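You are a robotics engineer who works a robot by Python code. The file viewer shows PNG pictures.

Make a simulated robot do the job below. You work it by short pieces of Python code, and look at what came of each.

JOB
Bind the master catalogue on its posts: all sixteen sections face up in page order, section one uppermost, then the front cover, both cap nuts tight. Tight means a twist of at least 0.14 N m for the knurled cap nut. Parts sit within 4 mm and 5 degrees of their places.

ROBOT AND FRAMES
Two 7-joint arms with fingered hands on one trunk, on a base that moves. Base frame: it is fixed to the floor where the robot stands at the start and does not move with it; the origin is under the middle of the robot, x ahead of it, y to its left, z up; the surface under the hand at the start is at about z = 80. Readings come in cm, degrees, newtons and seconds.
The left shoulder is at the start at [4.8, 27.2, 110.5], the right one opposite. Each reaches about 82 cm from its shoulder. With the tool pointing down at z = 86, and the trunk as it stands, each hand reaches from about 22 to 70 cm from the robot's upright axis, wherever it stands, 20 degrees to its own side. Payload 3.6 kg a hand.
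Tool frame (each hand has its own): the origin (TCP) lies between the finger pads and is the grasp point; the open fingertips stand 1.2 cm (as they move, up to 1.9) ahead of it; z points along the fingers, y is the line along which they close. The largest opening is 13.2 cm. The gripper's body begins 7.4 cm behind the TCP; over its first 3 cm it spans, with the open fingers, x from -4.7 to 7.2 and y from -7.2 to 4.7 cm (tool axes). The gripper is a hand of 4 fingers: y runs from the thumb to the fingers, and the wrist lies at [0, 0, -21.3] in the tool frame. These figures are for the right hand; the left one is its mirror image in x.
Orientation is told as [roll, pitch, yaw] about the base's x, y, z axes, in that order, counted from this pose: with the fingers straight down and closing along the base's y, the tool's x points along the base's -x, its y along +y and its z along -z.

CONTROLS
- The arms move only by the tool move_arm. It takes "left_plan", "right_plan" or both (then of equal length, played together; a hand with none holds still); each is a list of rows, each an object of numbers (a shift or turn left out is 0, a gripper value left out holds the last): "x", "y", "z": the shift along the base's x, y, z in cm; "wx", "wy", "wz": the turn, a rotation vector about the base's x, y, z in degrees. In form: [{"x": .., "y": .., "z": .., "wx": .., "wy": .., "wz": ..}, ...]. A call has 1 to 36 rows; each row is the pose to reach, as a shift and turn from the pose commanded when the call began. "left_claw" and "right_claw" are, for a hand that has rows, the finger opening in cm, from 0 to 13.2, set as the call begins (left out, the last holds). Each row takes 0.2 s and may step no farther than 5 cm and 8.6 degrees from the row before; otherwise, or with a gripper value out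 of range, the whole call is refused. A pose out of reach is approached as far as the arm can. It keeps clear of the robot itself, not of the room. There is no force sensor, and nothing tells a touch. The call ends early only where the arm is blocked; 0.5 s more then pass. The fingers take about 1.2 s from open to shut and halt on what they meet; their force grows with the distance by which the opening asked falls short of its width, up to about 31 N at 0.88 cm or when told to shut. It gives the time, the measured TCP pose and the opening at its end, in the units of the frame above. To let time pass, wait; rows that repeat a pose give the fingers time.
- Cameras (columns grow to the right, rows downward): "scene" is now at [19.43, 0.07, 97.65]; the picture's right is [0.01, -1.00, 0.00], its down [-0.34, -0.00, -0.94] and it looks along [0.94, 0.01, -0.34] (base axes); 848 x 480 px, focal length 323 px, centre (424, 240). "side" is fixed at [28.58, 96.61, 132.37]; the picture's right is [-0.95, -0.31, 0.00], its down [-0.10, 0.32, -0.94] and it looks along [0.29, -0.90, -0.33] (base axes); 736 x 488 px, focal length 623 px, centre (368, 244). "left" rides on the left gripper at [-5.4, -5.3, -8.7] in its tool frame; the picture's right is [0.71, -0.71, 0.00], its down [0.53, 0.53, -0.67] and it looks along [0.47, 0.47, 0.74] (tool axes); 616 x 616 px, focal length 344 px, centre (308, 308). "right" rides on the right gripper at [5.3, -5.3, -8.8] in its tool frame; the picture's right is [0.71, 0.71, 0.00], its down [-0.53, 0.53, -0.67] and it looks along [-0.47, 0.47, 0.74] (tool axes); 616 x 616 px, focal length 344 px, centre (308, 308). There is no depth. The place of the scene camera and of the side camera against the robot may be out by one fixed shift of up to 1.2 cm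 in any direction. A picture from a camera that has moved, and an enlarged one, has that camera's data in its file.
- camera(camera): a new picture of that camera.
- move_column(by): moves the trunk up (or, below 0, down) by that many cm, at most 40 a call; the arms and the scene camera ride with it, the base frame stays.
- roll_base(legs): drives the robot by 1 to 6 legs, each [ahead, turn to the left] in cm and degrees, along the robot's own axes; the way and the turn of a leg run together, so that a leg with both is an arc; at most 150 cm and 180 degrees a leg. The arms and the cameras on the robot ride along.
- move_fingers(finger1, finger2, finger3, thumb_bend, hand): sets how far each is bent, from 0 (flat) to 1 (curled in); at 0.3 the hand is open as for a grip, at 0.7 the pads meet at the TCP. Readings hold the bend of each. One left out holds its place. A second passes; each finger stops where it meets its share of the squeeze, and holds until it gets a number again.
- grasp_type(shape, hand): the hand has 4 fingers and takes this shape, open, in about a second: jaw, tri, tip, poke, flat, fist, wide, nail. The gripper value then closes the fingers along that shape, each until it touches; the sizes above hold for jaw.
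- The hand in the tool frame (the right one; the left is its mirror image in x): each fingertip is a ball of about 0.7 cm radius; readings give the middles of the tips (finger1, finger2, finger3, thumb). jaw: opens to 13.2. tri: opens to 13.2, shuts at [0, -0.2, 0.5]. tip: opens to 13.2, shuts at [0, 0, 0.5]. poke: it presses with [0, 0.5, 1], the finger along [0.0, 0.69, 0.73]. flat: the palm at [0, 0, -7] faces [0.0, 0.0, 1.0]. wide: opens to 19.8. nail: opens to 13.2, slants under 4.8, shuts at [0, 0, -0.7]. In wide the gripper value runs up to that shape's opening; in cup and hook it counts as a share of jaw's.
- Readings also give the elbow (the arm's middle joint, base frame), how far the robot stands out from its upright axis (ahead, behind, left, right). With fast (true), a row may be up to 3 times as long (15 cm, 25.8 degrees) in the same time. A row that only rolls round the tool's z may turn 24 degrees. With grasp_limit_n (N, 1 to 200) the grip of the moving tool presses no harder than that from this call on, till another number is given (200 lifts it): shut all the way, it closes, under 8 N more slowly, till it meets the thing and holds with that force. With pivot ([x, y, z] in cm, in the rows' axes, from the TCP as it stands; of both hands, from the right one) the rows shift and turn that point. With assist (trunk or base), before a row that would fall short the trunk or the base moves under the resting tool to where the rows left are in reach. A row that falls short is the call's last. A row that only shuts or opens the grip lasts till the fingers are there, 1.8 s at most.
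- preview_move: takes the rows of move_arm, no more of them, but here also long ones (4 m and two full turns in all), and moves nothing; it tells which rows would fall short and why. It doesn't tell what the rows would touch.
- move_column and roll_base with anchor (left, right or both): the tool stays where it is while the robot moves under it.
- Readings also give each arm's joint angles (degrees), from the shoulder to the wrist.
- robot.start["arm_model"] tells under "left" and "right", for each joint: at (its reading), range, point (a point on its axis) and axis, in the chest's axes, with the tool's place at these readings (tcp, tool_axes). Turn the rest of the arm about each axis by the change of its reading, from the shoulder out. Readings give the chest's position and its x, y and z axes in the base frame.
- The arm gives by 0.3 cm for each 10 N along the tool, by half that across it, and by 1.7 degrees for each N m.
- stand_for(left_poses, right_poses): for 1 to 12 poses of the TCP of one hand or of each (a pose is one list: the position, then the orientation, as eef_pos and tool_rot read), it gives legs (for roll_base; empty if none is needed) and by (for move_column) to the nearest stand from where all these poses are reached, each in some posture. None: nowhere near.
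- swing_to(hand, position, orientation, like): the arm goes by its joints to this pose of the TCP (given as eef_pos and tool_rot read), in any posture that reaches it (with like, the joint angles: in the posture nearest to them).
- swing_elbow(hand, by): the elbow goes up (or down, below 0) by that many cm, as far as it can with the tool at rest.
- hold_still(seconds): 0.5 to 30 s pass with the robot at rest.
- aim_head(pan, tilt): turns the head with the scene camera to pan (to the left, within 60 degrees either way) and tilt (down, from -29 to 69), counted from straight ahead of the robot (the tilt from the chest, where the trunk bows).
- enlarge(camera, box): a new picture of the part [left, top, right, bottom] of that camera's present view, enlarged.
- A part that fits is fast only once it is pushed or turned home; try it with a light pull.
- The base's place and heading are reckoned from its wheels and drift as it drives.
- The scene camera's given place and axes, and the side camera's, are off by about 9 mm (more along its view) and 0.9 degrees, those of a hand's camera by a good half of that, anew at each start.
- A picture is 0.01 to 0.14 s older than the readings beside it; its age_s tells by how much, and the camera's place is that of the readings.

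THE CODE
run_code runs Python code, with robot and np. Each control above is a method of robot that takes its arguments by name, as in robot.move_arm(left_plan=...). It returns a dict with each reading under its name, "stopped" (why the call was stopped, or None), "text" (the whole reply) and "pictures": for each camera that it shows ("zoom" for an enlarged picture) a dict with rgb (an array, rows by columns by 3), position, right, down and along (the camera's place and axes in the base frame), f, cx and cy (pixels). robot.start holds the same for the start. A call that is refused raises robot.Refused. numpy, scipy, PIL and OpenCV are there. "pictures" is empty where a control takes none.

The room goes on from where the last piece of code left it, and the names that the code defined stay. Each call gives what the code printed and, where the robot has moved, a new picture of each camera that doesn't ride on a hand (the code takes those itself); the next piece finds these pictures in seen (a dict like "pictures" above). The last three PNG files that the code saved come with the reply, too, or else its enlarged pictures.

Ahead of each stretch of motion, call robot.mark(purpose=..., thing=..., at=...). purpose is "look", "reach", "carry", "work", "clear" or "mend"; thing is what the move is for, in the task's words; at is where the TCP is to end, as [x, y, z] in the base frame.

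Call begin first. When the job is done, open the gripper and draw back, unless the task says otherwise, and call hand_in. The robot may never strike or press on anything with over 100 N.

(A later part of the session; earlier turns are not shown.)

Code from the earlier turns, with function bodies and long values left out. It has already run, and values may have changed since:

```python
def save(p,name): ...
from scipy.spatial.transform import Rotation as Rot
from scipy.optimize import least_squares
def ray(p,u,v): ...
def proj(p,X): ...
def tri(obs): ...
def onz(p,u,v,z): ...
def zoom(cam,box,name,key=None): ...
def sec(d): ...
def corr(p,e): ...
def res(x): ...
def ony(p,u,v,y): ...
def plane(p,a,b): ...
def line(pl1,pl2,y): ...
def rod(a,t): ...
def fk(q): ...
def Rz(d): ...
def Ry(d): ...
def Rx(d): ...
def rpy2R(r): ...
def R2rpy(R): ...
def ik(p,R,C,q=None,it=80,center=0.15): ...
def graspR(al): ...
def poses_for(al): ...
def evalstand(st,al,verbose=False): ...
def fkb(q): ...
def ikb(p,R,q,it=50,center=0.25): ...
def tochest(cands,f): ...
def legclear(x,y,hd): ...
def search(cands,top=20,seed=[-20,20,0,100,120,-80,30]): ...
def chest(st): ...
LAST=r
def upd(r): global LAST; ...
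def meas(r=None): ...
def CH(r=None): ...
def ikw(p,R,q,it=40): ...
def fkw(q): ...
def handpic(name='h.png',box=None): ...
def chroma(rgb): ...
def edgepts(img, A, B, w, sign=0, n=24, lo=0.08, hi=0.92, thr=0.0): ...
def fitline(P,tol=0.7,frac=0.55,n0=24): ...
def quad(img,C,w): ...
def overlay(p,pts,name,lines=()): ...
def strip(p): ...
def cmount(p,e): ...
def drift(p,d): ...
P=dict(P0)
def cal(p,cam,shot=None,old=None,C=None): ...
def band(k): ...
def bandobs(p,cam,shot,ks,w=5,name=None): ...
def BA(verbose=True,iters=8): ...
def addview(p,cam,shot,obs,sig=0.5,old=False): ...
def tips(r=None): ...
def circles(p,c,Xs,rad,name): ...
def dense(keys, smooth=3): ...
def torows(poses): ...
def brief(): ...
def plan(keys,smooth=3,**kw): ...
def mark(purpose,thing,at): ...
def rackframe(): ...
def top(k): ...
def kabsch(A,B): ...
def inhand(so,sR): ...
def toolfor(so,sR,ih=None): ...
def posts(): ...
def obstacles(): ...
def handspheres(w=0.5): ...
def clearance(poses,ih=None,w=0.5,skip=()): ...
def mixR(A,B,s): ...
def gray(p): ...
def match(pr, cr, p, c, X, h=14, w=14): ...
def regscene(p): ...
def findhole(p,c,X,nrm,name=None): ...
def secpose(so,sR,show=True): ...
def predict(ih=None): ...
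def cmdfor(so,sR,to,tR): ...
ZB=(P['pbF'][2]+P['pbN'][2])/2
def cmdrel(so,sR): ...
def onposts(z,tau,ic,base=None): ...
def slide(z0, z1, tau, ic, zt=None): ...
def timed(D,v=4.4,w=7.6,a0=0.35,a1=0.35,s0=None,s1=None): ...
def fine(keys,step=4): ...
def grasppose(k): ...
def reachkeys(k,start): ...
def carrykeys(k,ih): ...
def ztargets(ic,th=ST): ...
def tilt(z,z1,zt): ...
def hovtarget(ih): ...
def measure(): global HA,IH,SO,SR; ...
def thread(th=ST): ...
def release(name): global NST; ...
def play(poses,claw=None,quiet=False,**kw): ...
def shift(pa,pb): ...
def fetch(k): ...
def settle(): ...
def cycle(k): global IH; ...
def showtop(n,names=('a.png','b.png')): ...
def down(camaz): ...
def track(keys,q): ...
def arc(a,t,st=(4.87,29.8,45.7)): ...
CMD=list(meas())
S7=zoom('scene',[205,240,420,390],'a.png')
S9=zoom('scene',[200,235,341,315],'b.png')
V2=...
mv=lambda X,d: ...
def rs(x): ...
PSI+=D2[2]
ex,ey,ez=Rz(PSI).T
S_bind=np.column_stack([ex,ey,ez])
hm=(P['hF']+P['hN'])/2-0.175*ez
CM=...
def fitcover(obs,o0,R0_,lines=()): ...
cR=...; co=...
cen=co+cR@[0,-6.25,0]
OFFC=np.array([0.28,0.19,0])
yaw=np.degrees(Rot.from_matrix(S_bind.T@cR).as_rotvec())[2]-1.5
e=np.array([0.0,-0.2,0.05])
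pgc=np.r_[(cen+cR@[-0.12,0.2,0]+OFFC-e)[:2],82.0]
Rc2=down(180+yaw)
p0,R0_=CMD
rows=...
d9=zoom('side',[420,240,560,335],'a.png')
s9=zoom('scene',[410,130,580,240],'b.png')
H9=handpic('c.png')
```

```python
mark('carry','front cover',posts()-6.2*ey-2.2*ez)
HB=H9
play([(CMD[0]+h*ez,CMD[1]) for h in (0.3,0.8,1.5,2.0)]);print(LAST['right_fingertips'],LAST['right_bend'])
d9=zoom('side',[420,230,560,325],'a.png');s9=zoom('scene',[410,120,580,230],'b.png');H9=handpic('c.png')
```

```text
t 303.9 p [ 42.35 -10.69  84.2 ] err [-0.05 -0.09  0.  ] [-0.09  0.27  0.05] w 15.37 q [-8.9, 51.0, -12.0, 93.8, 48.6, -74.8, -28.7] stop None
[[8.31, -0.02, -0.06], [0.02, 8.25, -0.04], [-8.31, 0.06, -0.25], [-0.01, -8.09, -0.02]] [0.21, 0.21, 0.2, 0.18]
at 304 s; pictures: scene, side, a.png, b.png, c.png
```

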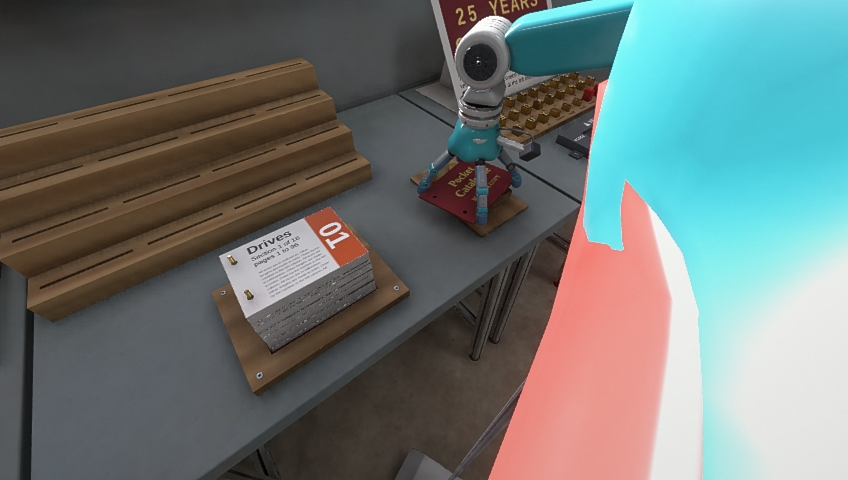

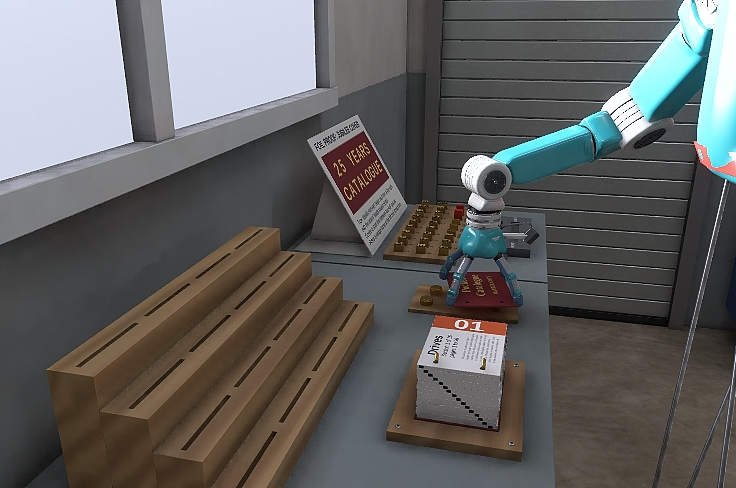

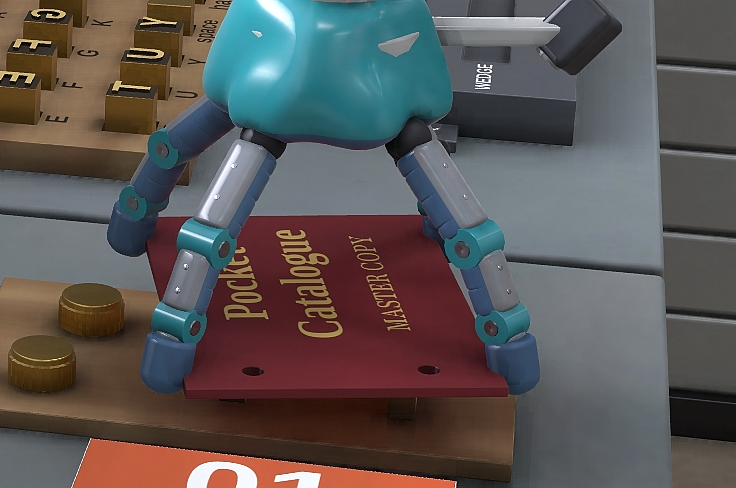

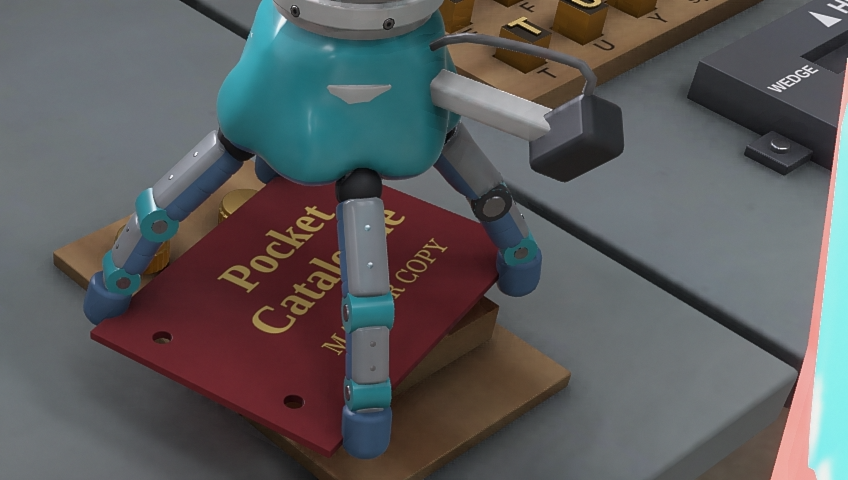

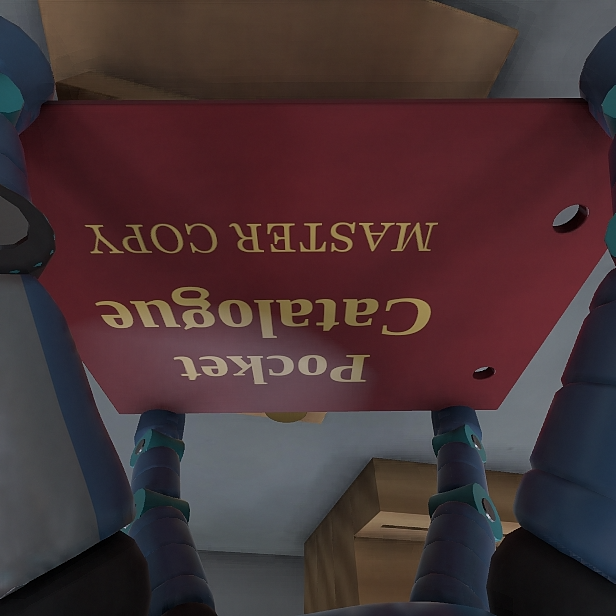

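```python
cd,cs=cal(d9,'d'),cal(s9,'s','s7')
co,cR=fitcover([(cd,'hF',(253.5,371)),(cd,'hN',(428,370)),(cd,'fBL',(185,389)),(cd,'fFL',(508,388)),(cs,'hF',(162,337.5)),(cs,'hN',(293.5,401.5)),(cs,'fBL',(90.5,333)),(cs,'fFL',(331,449))],co+2*ez,cR,lines=[(cd,'fBR','fFR',[(180,216),(400,214.5)])])
print(S_bind.T@(co-hm),np.degrees(Rot.from_matrix(S_bind.T@cR).as_rotvec()))
ICc=cmdrel(co,cR);print(ICc[0])
COVEROFF=True
ph,Rh=toolfor(posts()+1.5*ez,S_bind,ICc);ph=ph-[0.15,0.1,0]
p0,R0_=CMD
poses=plan([(np.r_[p0[:2]+[0,1.5],ph[2]+2.5],mixR(R0_,Rh,0.2)),(ph+2.5*ez-3*ey,Rh),(ph,Rh)],v=3.2,s0=(.5,10),s1=(.35,10));print(len(poses),[np.round(p[0][1:],1).tolist() for p in poses])
play(poses);print(LAST['right_fingertips'])
d9=zoom('side',[400,290,545,386],'a.png');s9=zoom('scene',[190,195,400,330],'b.png');H9=handpic('c.png')
```

```text
res [-1.3  0.4 -0.3 -0.1 -0.1  0.5  0.7 -1.3  0.3  0.3  0.4 -0.  -0.7 -1.5  0.6  2.1 -0.3  0.3]
[-1.02  1.95  1.66] [-0.53  0.8  13.86]
[ 4.54  3.78 -0.64]
16 [[-10.5, 84.8], [-10.3, 86.2], [-9.9, 88.7], [-8.6, 91.5], [-6.2, 93.3], [-3.2, 94.1], [-0.1, 94.5], [3.0, 94.6], [6.1, 94.6], [9.2, 94.6], [12.2, 94.4], [15.2, 94.2], [17.5, 93.7], [19.0, 93.0], [19.7, 92.4], [20.0, 92.1]]
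t 307.6 p [39.49 19.97 92.19] err [ 0.02 -0.04  0.07] [0.2  0.09 0.21] w 15.15 q [19.9, 25.4, -32.2, 102.6, 32.4, -102.5, 18.1] stop None
[[8.24, 0.08, -0.14], [0.02, 8.25, -0.04], [-8.31, 0.06, -0.25], [0.08, -8.19, -0.07]]
at 308 s; pictures: scene, side, a.png, b.png, c.png
```

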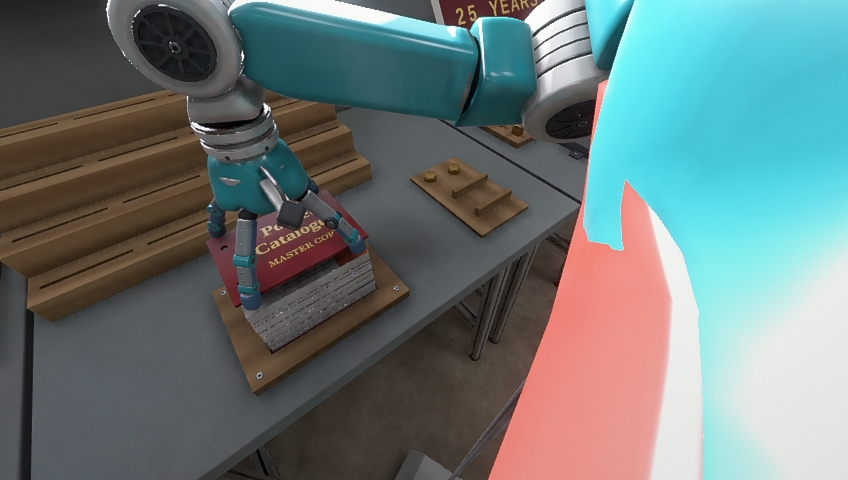

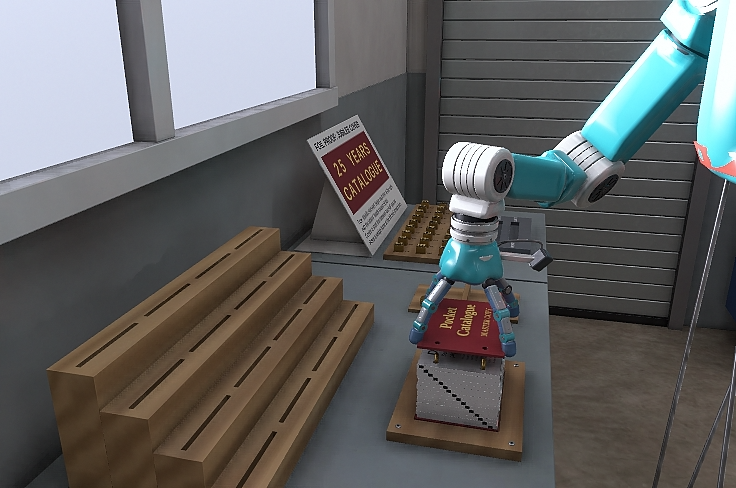

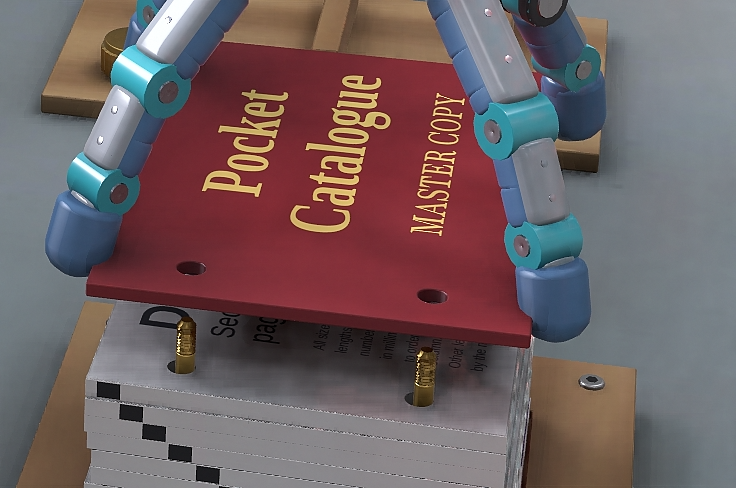

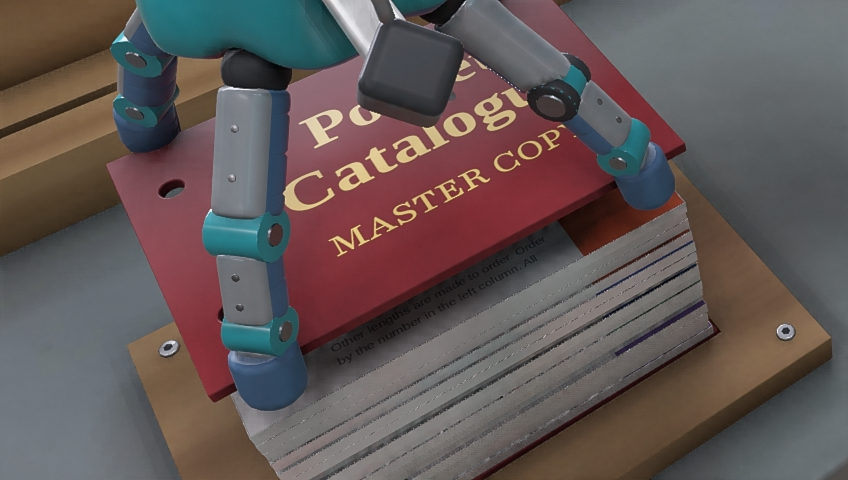

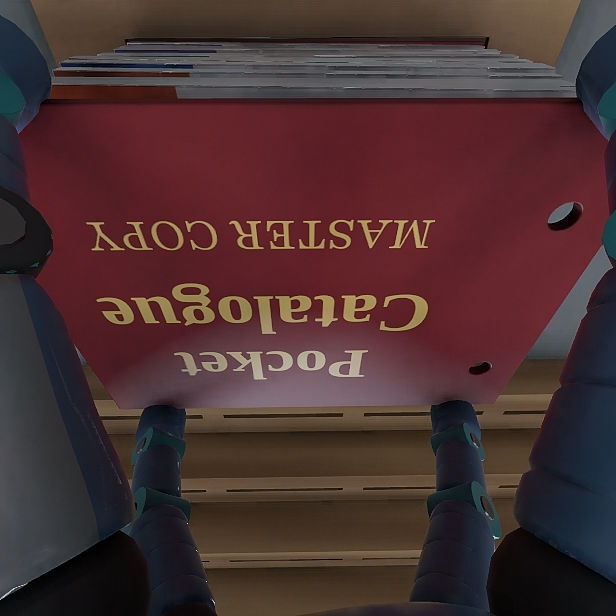

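```python
def regs(p,obs):
    c=cal(p,'s','s7');Xs=[P[n] for n in obs];us=np.array(list(obs.values()))
    s=least_squares(lambda e:np.r_[(proj(cmount(c,e),Xs)-us).ravel()/0.5,e/([.08]*3+[.1]*3)],np.zeros(6));return cmount(c,s.x),s.x
# same screws as they showed, against the post tips, in the reference pictures
c7=cal(S7,'s','s7');bias={n:np.array(V2[1][2][n])-proj(c7,P[n]) for n in('sBL','sFL','sFR')};print(bias,proj(cal(S9,'s','s7'),[P['ptF'],P['ptN']]))
cs,e=regs(s9,dict(sBL=np.array((169,347.5))-bias['sBL']*.9,sFR=np.array((786,331))-bias['sFR']*.9));print(e)
cd=cal(d9,'d');print(proj(cd,[P['ptF'],P['ptN']]))
co,cR=fitcover([(cd,'hF',(191.5,268)),(cd,'hN',(432.5,296)),(cd,'fBL',(86,284.5)),(cd,'fFL',(531,335)),(cs,'hF',(171.5,188.5)),(cs,'fBL',(107,163)),(cs,'fFL',(210,394.5)),(cs,'fFR',(686,145))],posts()+1.5*ez,S_bind)
print(S_bind.T@(co-posts()),np.degrees(Rot.from_matrix(S_bind.T@cR).as_rotvec()))
print('far hole alone',S_bind.T@(tri([(cd,191.5,268),(cs,171.5,188.5)])[0]-P['ptF']))
overlay(s9,proj(cs,[co+cR@CM[k] for k in CM]),'a.png');overlay(d9,proj(cd,[co+cR@CM[k] for k in CM]+[P['ptF'],P['ptN']]),'b.png')
```

```text
{'sBL': array([0.52, 0.57]), 'sFL': array([-1.3 ,  0.39]), 'sFR': array([-1.04,  1.3 ])} [[177.24 128.16]
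 [280.44 334.55]]
[-0.    0.01  0.01 -0.02  0.01  0.03]
[[187.83 321.85]
 [427.99 351.6 ]]
res [-0.   1.3 -0.   0.4 -1.  -0.7  0.4 -0.2  0.7 -0.2 -1.5  0.2 -0.9  0.2  2.9 -0.8]
[-0.02 -0.1   1.3 ] [ 0.39  0.73 -0.21]
far hole alone [-0.03 -0.09  1.47]
at 308 s; pictures: a.png, b.png
```

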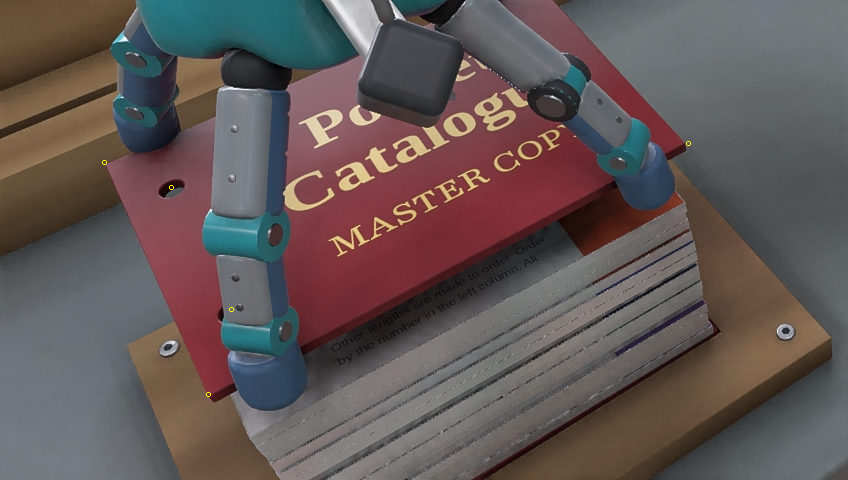

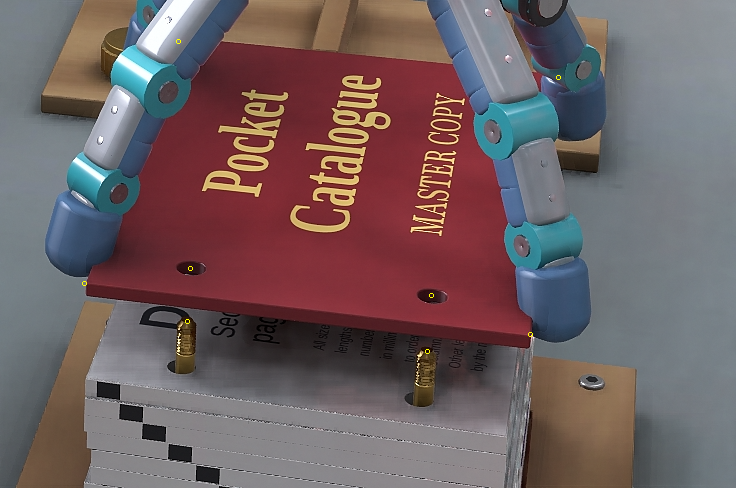

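```python
ICc=cmdrel(co,cR);zf=ZB+8.0+0.175+0.03
play([toolfor(np.r_[posts()[:2],z],S_bind,ICc) for z in (92.25,91.8,91.3,90.8,90.4,zf)]);print(LAST['right_fingertips'])
d9=zoom('side',[400,300,545,396],'a.png');s9=zoom('scene',[190,195,400,330],'b.png');H9=handpic('c.png')
```

```text
t 309.3 p [39.54 19.99 89.97] err [ 0.04 -0.12  0.22] [ 0.08  0.18 -0.1 ] w 14.89 q [19.4, 24.7, -33.7, 99.3, 30.4, -99.3, 17.5] stop None
[[8.05, 0.01, 0.06], [0.04, 8.3, 0.06], [-8.14, -0.07, -0.04], [0.03, -8.16, 0.0]]
at 309 s; pictures: scene, side, a.png, b.png, c.png
```

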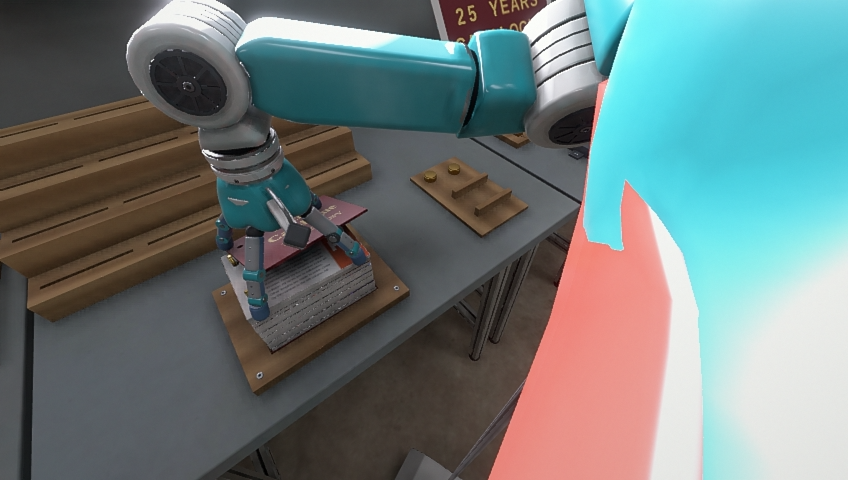

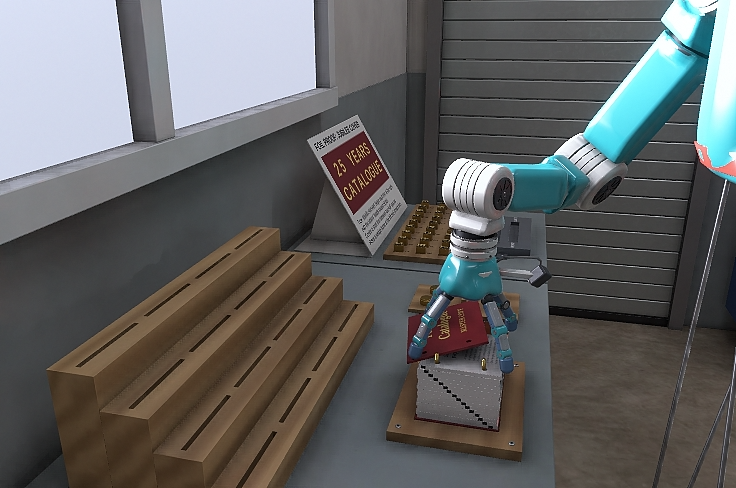

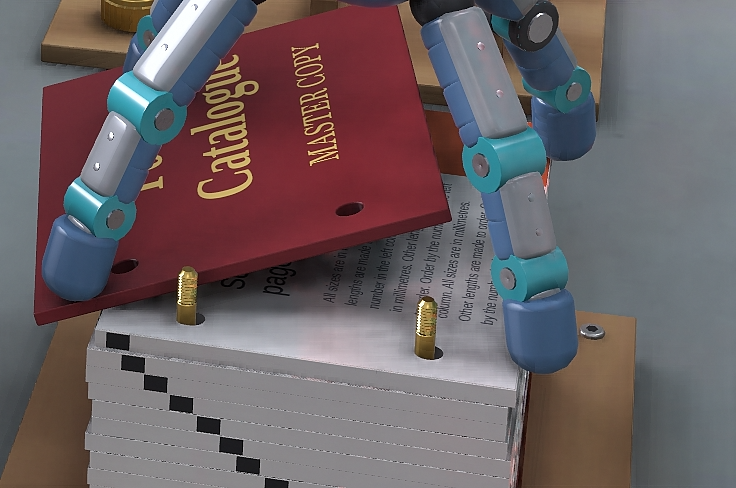

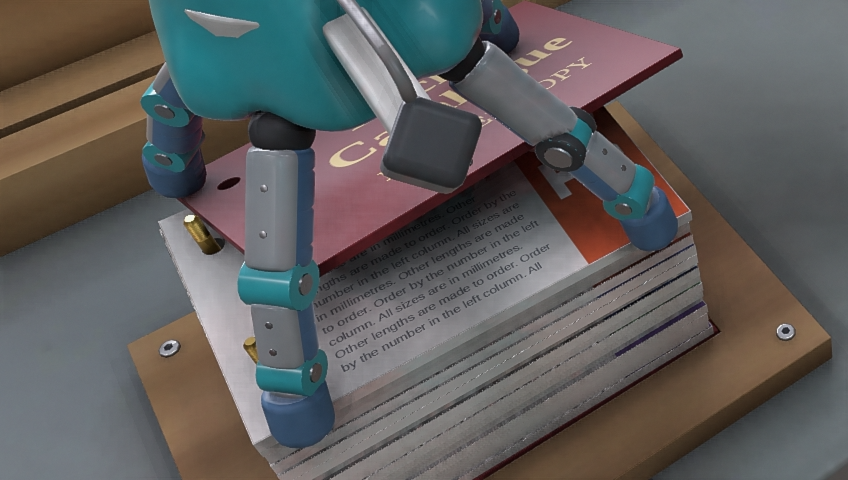

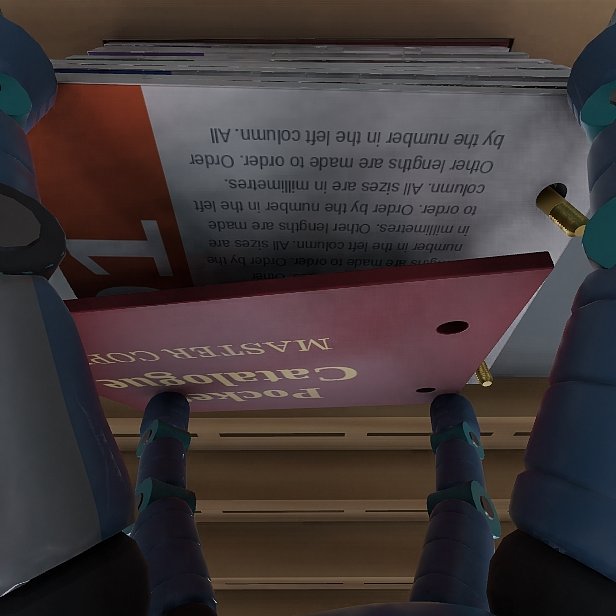

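```python
cs,e=regs(s9,dict(sBL=np.array((169.5,347.5))-bias['sBL']*.9,sFR=np.array((786,331))-bias['sFR']*.9));cd=cal(d9,'d');ch=cal(H9,'r')
co,cR=fitcover([(cd,'hF',(124,266)),(cd,'hN',(349,208.5)),(cd,'fBL',(34,316)),(cd,'fFL',(450,214)),(cd,'fBR',(43,87)),(cd,'fFR',(401,5)),(cs,'hF',(229,184)),(cs,'fFR',(681,50))],posts()+2*ex-2*ey,S_bind@Ry(20))
print(S_bind.T@(co-posts()),np.degrees(Rot.from_matrix(S_bind.T@cR).as_rotvec()))
O=np.r_[posts()[:2],ZB+8.0]
for n in CM: print(n,S_bind.T@(co+cR@CM[n]-O))
print('centre',S_bind.T@(co+cR@[0,-6.25,0]-O))
print('tips rel stack top',(tips()-[.2,.1,0]-O)@S_bind);print('tips in cover',(tips()-[.2,.1,0]-co)@cR)
r=upd(robot.hold_still(seconds=0.5));brief();print(LAST['right_fingertips'])
zoom('side',[395,300,475,380],'a.png');s10=zoom('scene',[190,195,400,330],'b.png');H10=handpic('c.png')
```

```text
res [ 0.6  1.5  1.4  4.4 -2.2 -2.9  0.4 -1.5  1.2  1.9 -3.1 -5.1 -1.7 -0.4  3.1  3.1]
[ 1.97 -1.96 -0.21] [ 2.65 17.69 10.16]
hF [ 4.84 -1.42  0.38]
hN [-0.79 -2.5   2.17]
fBL [ 6.92  0.39 -0.25]
fFL [-3.33 -1.59  3.01]
fBR [  9.46 -14.62  -1.36]
fFR [ -0.79 -16.6    1.9 ]
centre [ 3.01 -8.1   0.66]
tips rel stack top [[ -5.44  -0.34  -0.19]
 [  6.08  -0.22   0.09]
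 [  5.87 -11.92   0.16]
 [ -5.62 -11.79  -0.16]]
tips in cover [[ -6.26   2.73  -3.54]
 [  4.47   0.95   0.26]
 [  2.14 -10.52   0.47]
 [ -8.51  -8.49  -3.36]]
t 309.9 p [39.59 20.25 90.54] err [0.09 0.14 0.79] [ 0.19 -0.31  0.  ] w 13.53 q [19.6, 24.8, -33.5, 99.9, 30.5, -99.6, 17.6] stop None
[[6.92, -0.05, 0.58], [-0.02, 6.9, 0.52], [-7.04, 0.01, 0.52], [-0.09, -7.04, 0.4]]
at 310 s; pictures: scene, side, a.png, b.png, c.png
```

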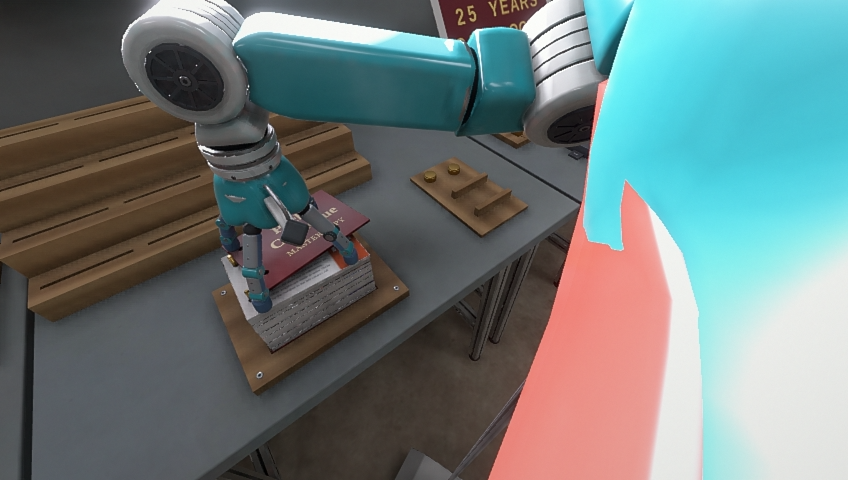

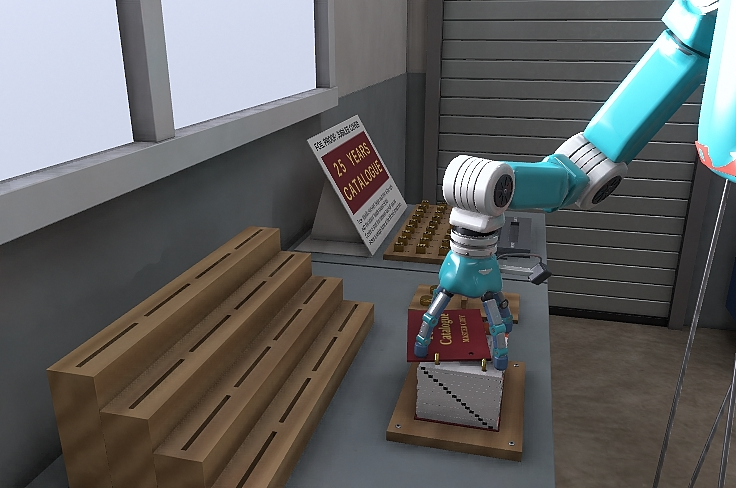

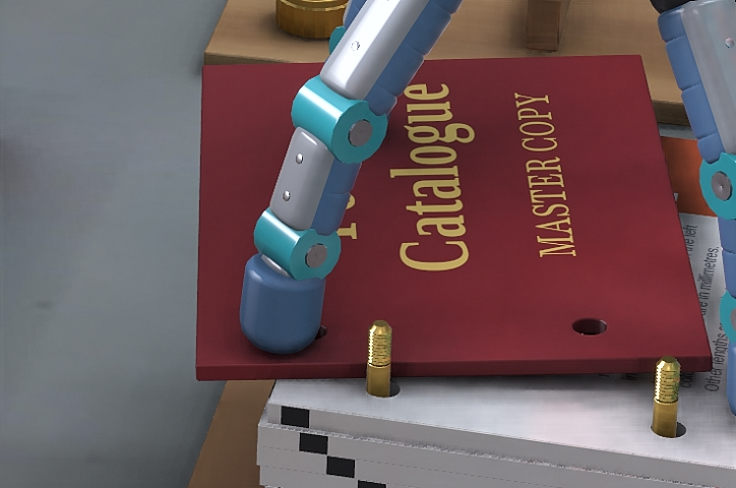

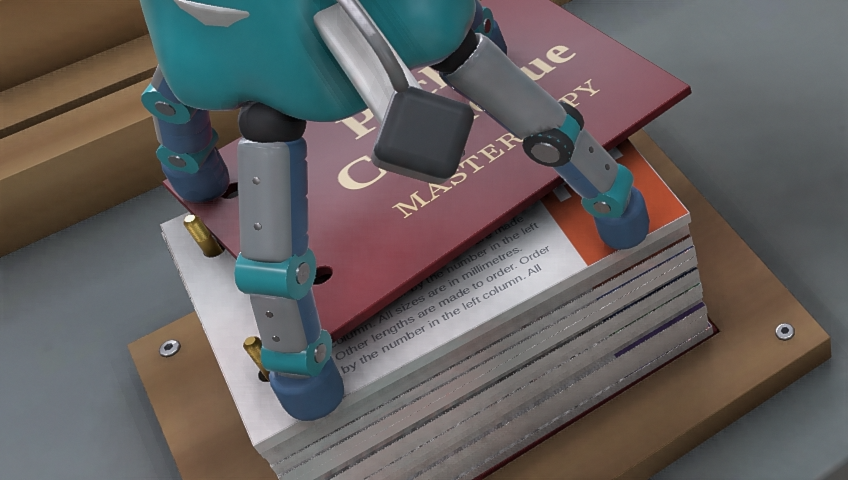

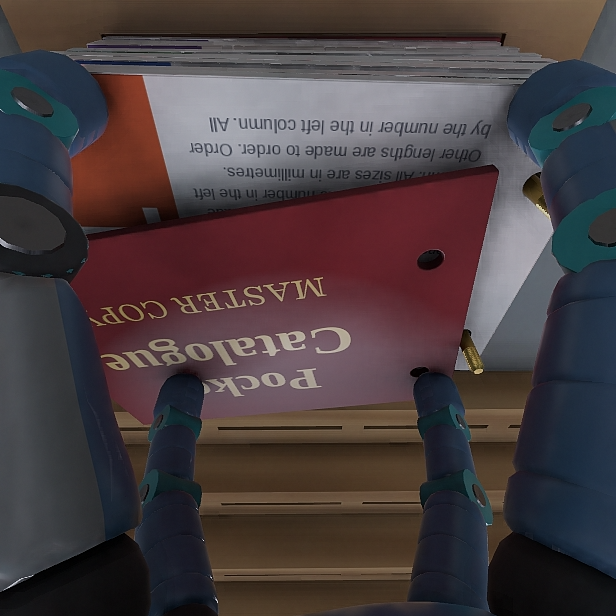

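```python
mark('mend','front cover',CMD[0]+6*ez)
play([(CMD[0]+h*ez,CMD[1]) for h in (0.5,1.0,1.4,1.8,2.4,3.4,4.6,5.5,6.0)]);print(LAST['right_fingertips'])
d9=zoom('side',[390,300,535,396],'a.png');s9=zoom('scene',[190,180,400,330],'b.png');H9=handpic('c.png')
```

```text
t 312.2 p [39.65 19.9  95.73] err [ 0.15 -0.21 -0.02] [ 0.02  0.1  -0.1 ] w 14.66 q [23.1, 28.1, -32.9, 107.4, 36.5, -107.1, 22.5] stop None
[[7.91, 0.07, 0.09], [-0.05, 8.0, 0.12], [-7.8, -0.02, 0.12], [-0.01, -7.94, 0.13]]
at 312 s; pictures: scene, side, a.png, b.png, c.png
```

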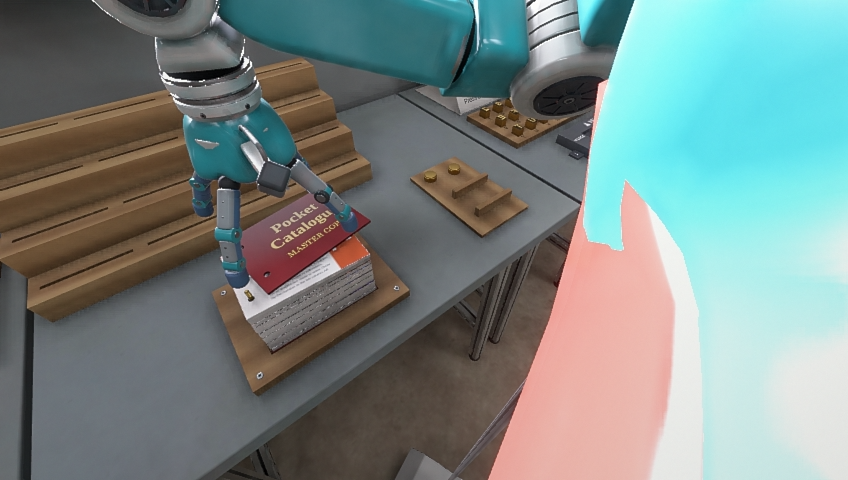

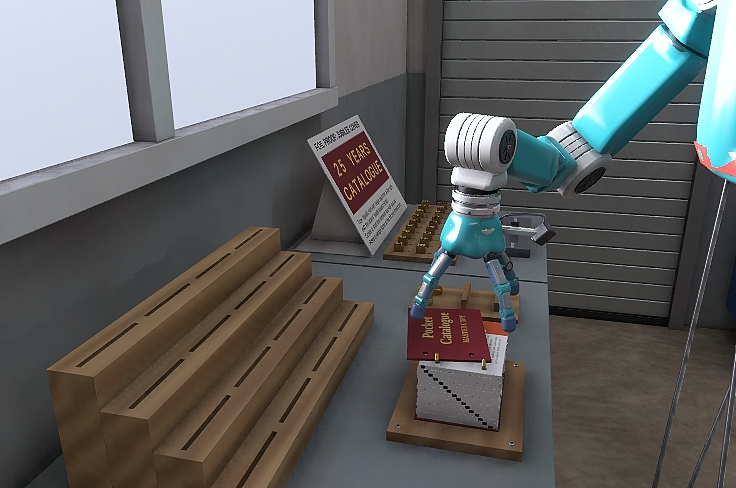

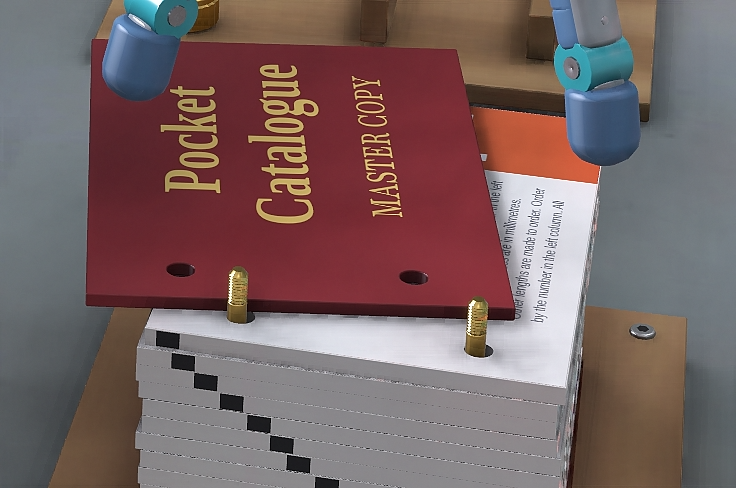

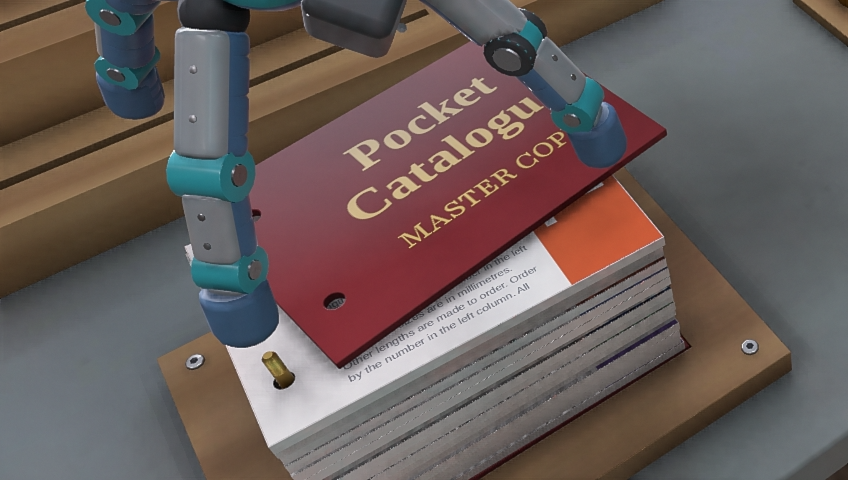

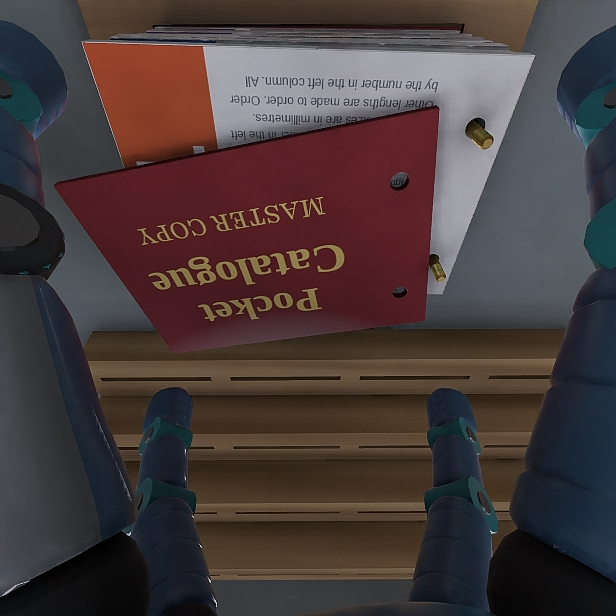

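```python
cs,e=regs(s9,dict(sBL=np.array((195.5,361))-bias['sBL']*.8,sFR=np.array((750,346))-bias['sFR']*.8));cd=cal(d9,'d');ch=cal(H9,'r')
co,cR=fitcover([(cd,'hF',(180.5,270)),(cd,'hN',(413.5,277)),(cd,'fBL',(86,293.5)),(cd,'fFL',(514,306)),(cd,'fBR',(92,39.5)),(cd,'fFR',(456,48)),(cs,'hN',(334,301)),(cs,'fFL',(338,362)),(cs,'fFR',(666,130))],posts()+2*ex-2*ey,S_bind)
print(S_bind.T@(co-O),np.degrees(Rot.from_matrix(S_bind.T@cR).as_rotvec()))
for n in CM: print(n,S_bind.T@(co+cR@CM[n]-O))
# where the arm's own camera puts these points
ob=dict(fFR=(55,183.5),fBR=(172,353),fBL=(425.5,320),fFL=(439,107),hN=(400,180.5),hF=(400.5,292))
Xs=np.array([co+cR@CM[n] for n in ob]+[P['ptN'],P['ptF']]);us=np.array(list(ob.values())+[(488,143.5),(441,277.5)])
s=least_squares(lambda x:(proj(ch,Xs+x)-us).ravel(),np.zeros(3));OFFS=s.x;print('arm offset',OFFS,s.fun.round(1))
yawc=np.degrees(Rot.from_matrix(S_bind.T@cR).as_rotvec())[2];cRl=S_bind@Rz(yawc)
for a0,dep,al in((-3.0,1.5,10),(-2.0,1.5,10),(-3,1.7,0),(-3.3,1.6,10)):
    Gc=graspR(al);pg=np.r_[(co+cRl@[a0,-13.88+dep,0])[:2],O[2]+0.175]
    print(a0,dep,al,[clearance([(pg,cRl@Gc)],None,w=w) for w in(0.4,2.0,2.8)])
```

```text
res [ 0.  -0.1 -0.1 -0.  -1.3  0.1  2.2  0.9 -1.3  0.1  0.8  0.9  0.2 -1.6 -1.4  0.5  2.1 -1.8]
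[ 1.75 -1.99  0.16] [ 0.16  0.37 10.4 ]
hF [ 4.7  -1.45  0.31]
hN [-1.2  -2.53  0.35]
fBL [6.88 0.35 0.3 ]
fFL [-3.88 -1.62  0.37]
fBR [  9.63 -14.66   0.25]
fFR [ -1.13 -16.63   0.32]
arm offset [ 0.07 -0.08 -0.02] [-1.4  1.8  2.2 -0.9 -0.5 -0.1  0.6  0.1 -0.1  1.  -0.3 -0.8 -0.6 -1.3  0.7 -0.1]
-3.0 1.5 10 [[(0.4, 'hand5', 'stack')], [(0.4, 'hand5', 'stack')], [(0.4, 'hand5', 'stack')]]
-2.0 1.5 10 [[(0.2, 'hand5', 'stack')], [(0.2, 'hand5', 'stack')], [(0.2, 'hand5', 'stack')]]
-3 1.7 0 [[(0.1, 'hand5', 'stack')], [(-0.0, 'hand5', 'stack')], [(-0.1, 'hand5', 'stack')]]
-3.3 1.6 10 [[(0.4, 'hand5', 'stack')], [(0.4, 'hand5', 'stack')], [(0.4, 'hand5', 'stack')]]
at 312 s; pictures: none, as the robot has not moved
```

```python
Gc=graspR(15);Rp=cRl@Gc;pg=np.r_[(co+cRl@[-3.0,-13.88+1.5,0])[:2],O[2]+0.175]+OFFS
mark('mend','front cover',pg)
r=upd(robot.grasp_type(shape='jaw',hand='right'))
p0,R0_=CMD;pre=pg-4.5*Rp[:,2]
keys=[(p0-7*ey+1.0*ez,mixR(R0_,Rp,0.3)),(pre+5*ez-1*ey,mixR(R0_,Rp,0.8)),(pre,Rp),(pg-2.2*Rp[:,2],Rp),(pg,Rp)]
poses=plan(keys,s1=(.22,9))
_obs=obstacles
def obstacles():
    B=_obs()
    if COVERON:
        X=np.array([Rz(-PSI)@(co+cR@CM[n]) for n in CM]);B.append(('cov',np.r_[X.min(0)[:2],90],np.r_[X.max(0)[:2],90.35]))
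    return B
COVERON=True
ws=[max(3,13.2-2*i) for i in range(len(poses))]
print(len(poses),[clearance([p],None,w=w)[0] for p,w in zip(poses,ws)]);COVERON=False
print(robot.preview_move(right_plan=torows(poses))['text'])
```

```text
21 [(4.1, 'hand0', 'ptN'), (4.2, 'hand10', 'cov'), (3.9, 'hand10', 'cov'), (3.8, 'hand10', 'cov'), (3.8, 'hand10', 'cov'), (4.0, 'hand10', 'cov'), (3.8, 'hand10', 'cov'), (3.5, 'hand10', 'cov'), (3.3, 'hand10', 'cov'), (3.2, 'hand10', 'cov'), (3.3, 'hand10', 'cov'), (3.3, 'hand10', 'cov'), (3.4, 'hand10', 'cov'), (3.2, 'hand5', 'cov'), (2.9, 'hand5', 'cov'), (2.4, 'hand5', 'cov'), (2.0, 'hand10', 'cov'), (1.2, 'hand15', 'cov'), (0.8, 'hand0', 'cov'), (0.7, 'hand10', 'stack'), (0.4, 'hand10', 'stack')]
every row is in reach
right fingertips at the last pose, as now bent (base frame): [[46.1, 11.6, 95.3], [46.1, 11.6, 85.0], [35.8, 11.6, 85.0], [35.8, 11.7, 95.3]]
at 313 s; pictures: scene, side
```

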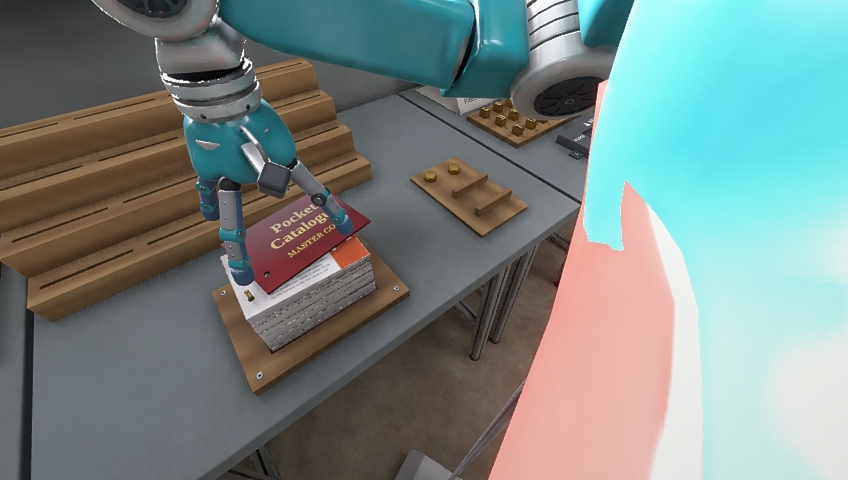

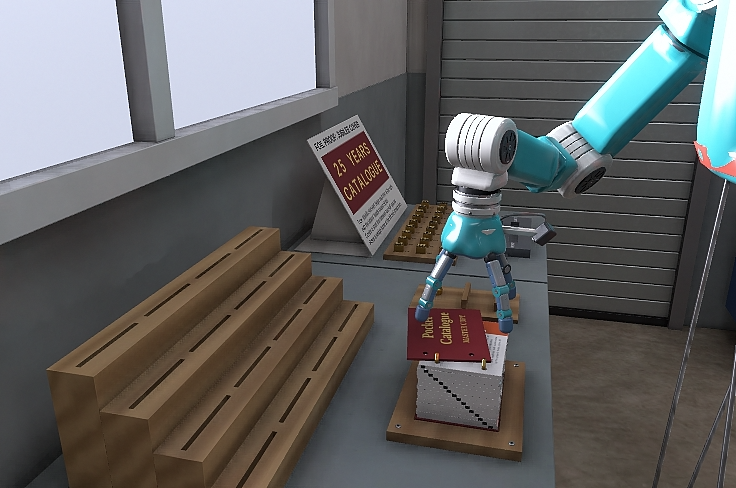

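```python
play(poses,claw=3.0);print(LAST['right_fingertips'])
d9=zoom('side',[390,280,535,376],'a.png');s9=zoom('scene',[280,160,440,270],'b.png');H9=handpic('c.png')
```

```text
t 317.6 p [41.   11.22 90.12] err [ 0.09 -0.05 -0.01] [-0.07  0.   -0.06] w 2.99 q [-0.2, 17.7, 14.4, 57.3, 110.2, -88.2, 17.9] stop None
[[2.24, 0.04, 0.52], [-0.05, 2.15, 0.54], [-2.21, -0.01, 0.46], [0.01, -2.21, 0.47]]
at 318 s; pictures: scene, side, a.png, b.png, c.png
```

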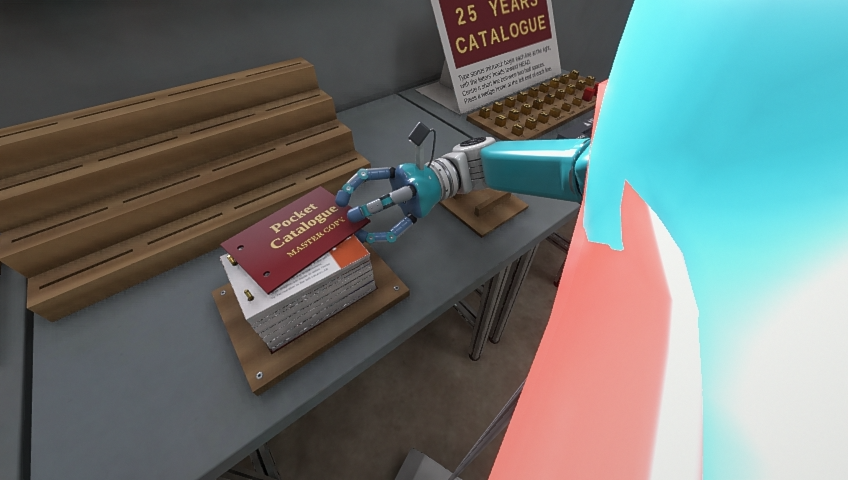

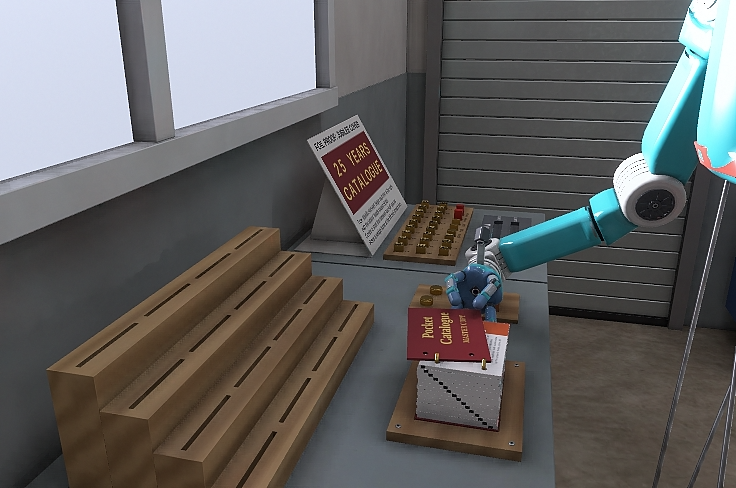

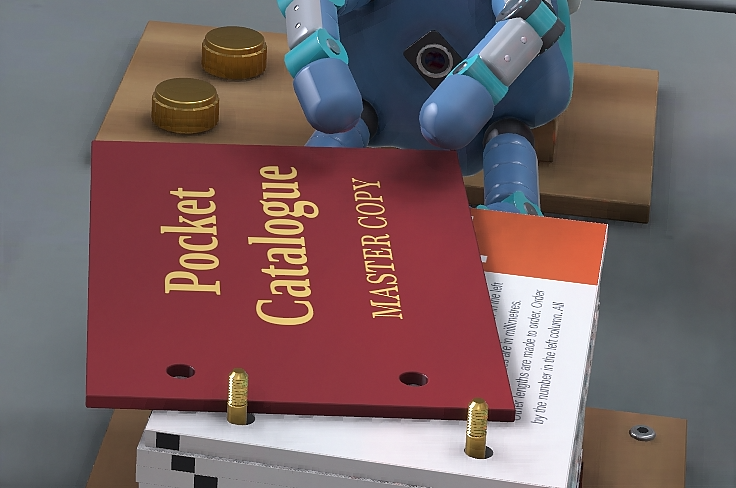

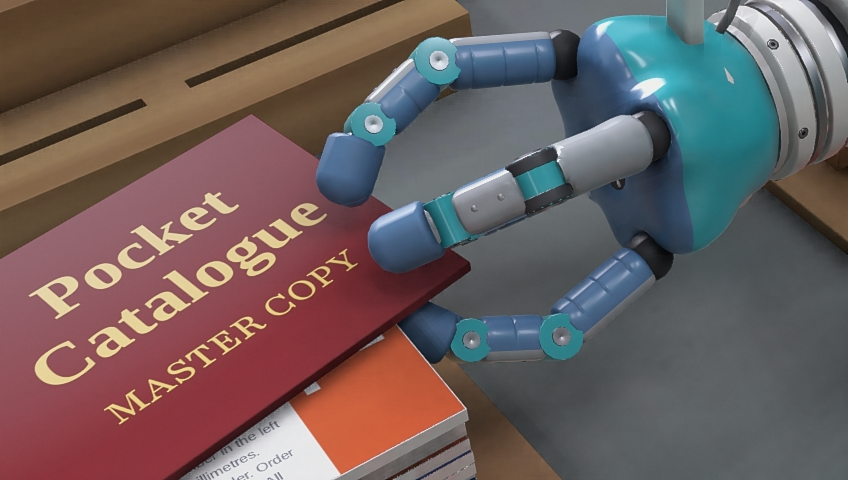

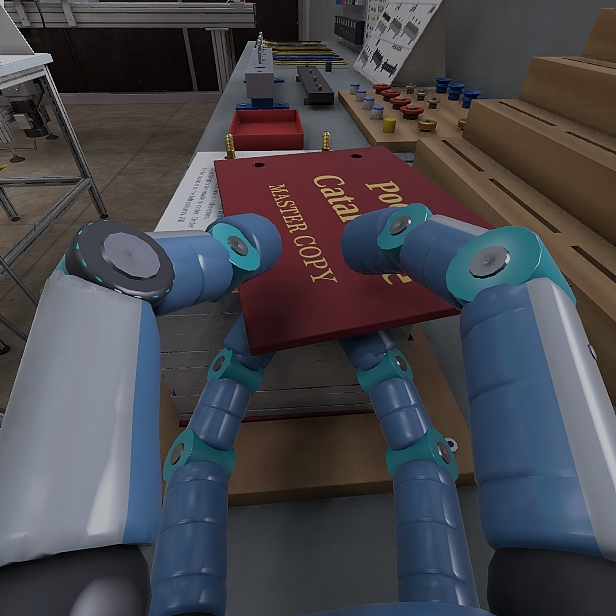

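```python
ICc=cmdrel(np.r_[co[:2],O[2]+0.175],cRl)
play([tuple(CMD)],claw=0);print(LAST['right_fingertips']);assert 0.05<LAST['right_gripper_width']<1.1
ph,Rh=toolfor(posts()+1.6*ez,S_bind@Rx(-5),ICc)
mark('carry','front cover',onposts(O[2]+0.6,13.5,ICc)[0])
p0,R0_=CMD
poses=plan([(p0+2.5*ez-0.4*ey,R0_),(p0+4.6*ez-0.2*ey,mixR(R0_,Rh,0.3)),(ph+0.7*ez,Rh),(ph,Rh)],v=1.3,w=3.5)
print(len(poses),[c for c in clearance(poses,None,w=0.4)],[round((p+R@ICc[0])[2],1) for p,R in poses])
play(poses);print(LAST['right_fingertips'])
d9=zoom('side',[400,290,545,386],'a.png');s9=zoom('scene',[190,185,410,330],'b.png');H9=handpic('c.png')
```

```text
t 319.1 p [41.01 11.18 90.09] err [ 0.1  -0.09 -0.04] [-0.07 -0.1  -0.06] w 0.78 q [-0.3, 17.7, 14.4, 57.4, 110.2, -88.2, 17.9] stop None
[[0.64, 0.03, 0.45], [-0.01, 0.92, 0.45], [-1.19, -0.03, 0.23], [0.01, -0.66, 0.35]]
10 [(0.5, 'hand10', 'stack'), (0.7, 'hand10', 'stack'), (1.5, 'hand10', 'stack'), (2.4, 'hand10', 'stack'), (2.7, 'hand11', 'stack'), (2.6, 'hand11', 'stack'), (2.3, 'hand11', 'stack'), (2.2, 'hand11', 'stack'), (1.9, 'hand11', 'stack'), (1.5, 'hand11', 'stack')] [np.float64(90.5), np.float64(91.3), np.float64(92.5), np.float64(93.5), np.float64(94.1), np.float64(94.1), np.float64(93.9), np.float64(93.7), np.float64(93.3), np.float64(92.9)]
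t 321.6 p [36.62 13.09 94.02] err [-0.07 -0.22  0.06] [0.48 0.14 0.21] w 0.77 q [-17.4, 9.6, 13.7, 90.1, 103.7, -72.2, 30.9] stop None
[[0.64, 0.03, 0.45], [-0.01, 0.92, 0.45], [-1.01, -0.03, 0.2], [0.01, -0.66, 0.35]]
at 322 s; pictures: scene, side, a.png, b.png, c.png
```

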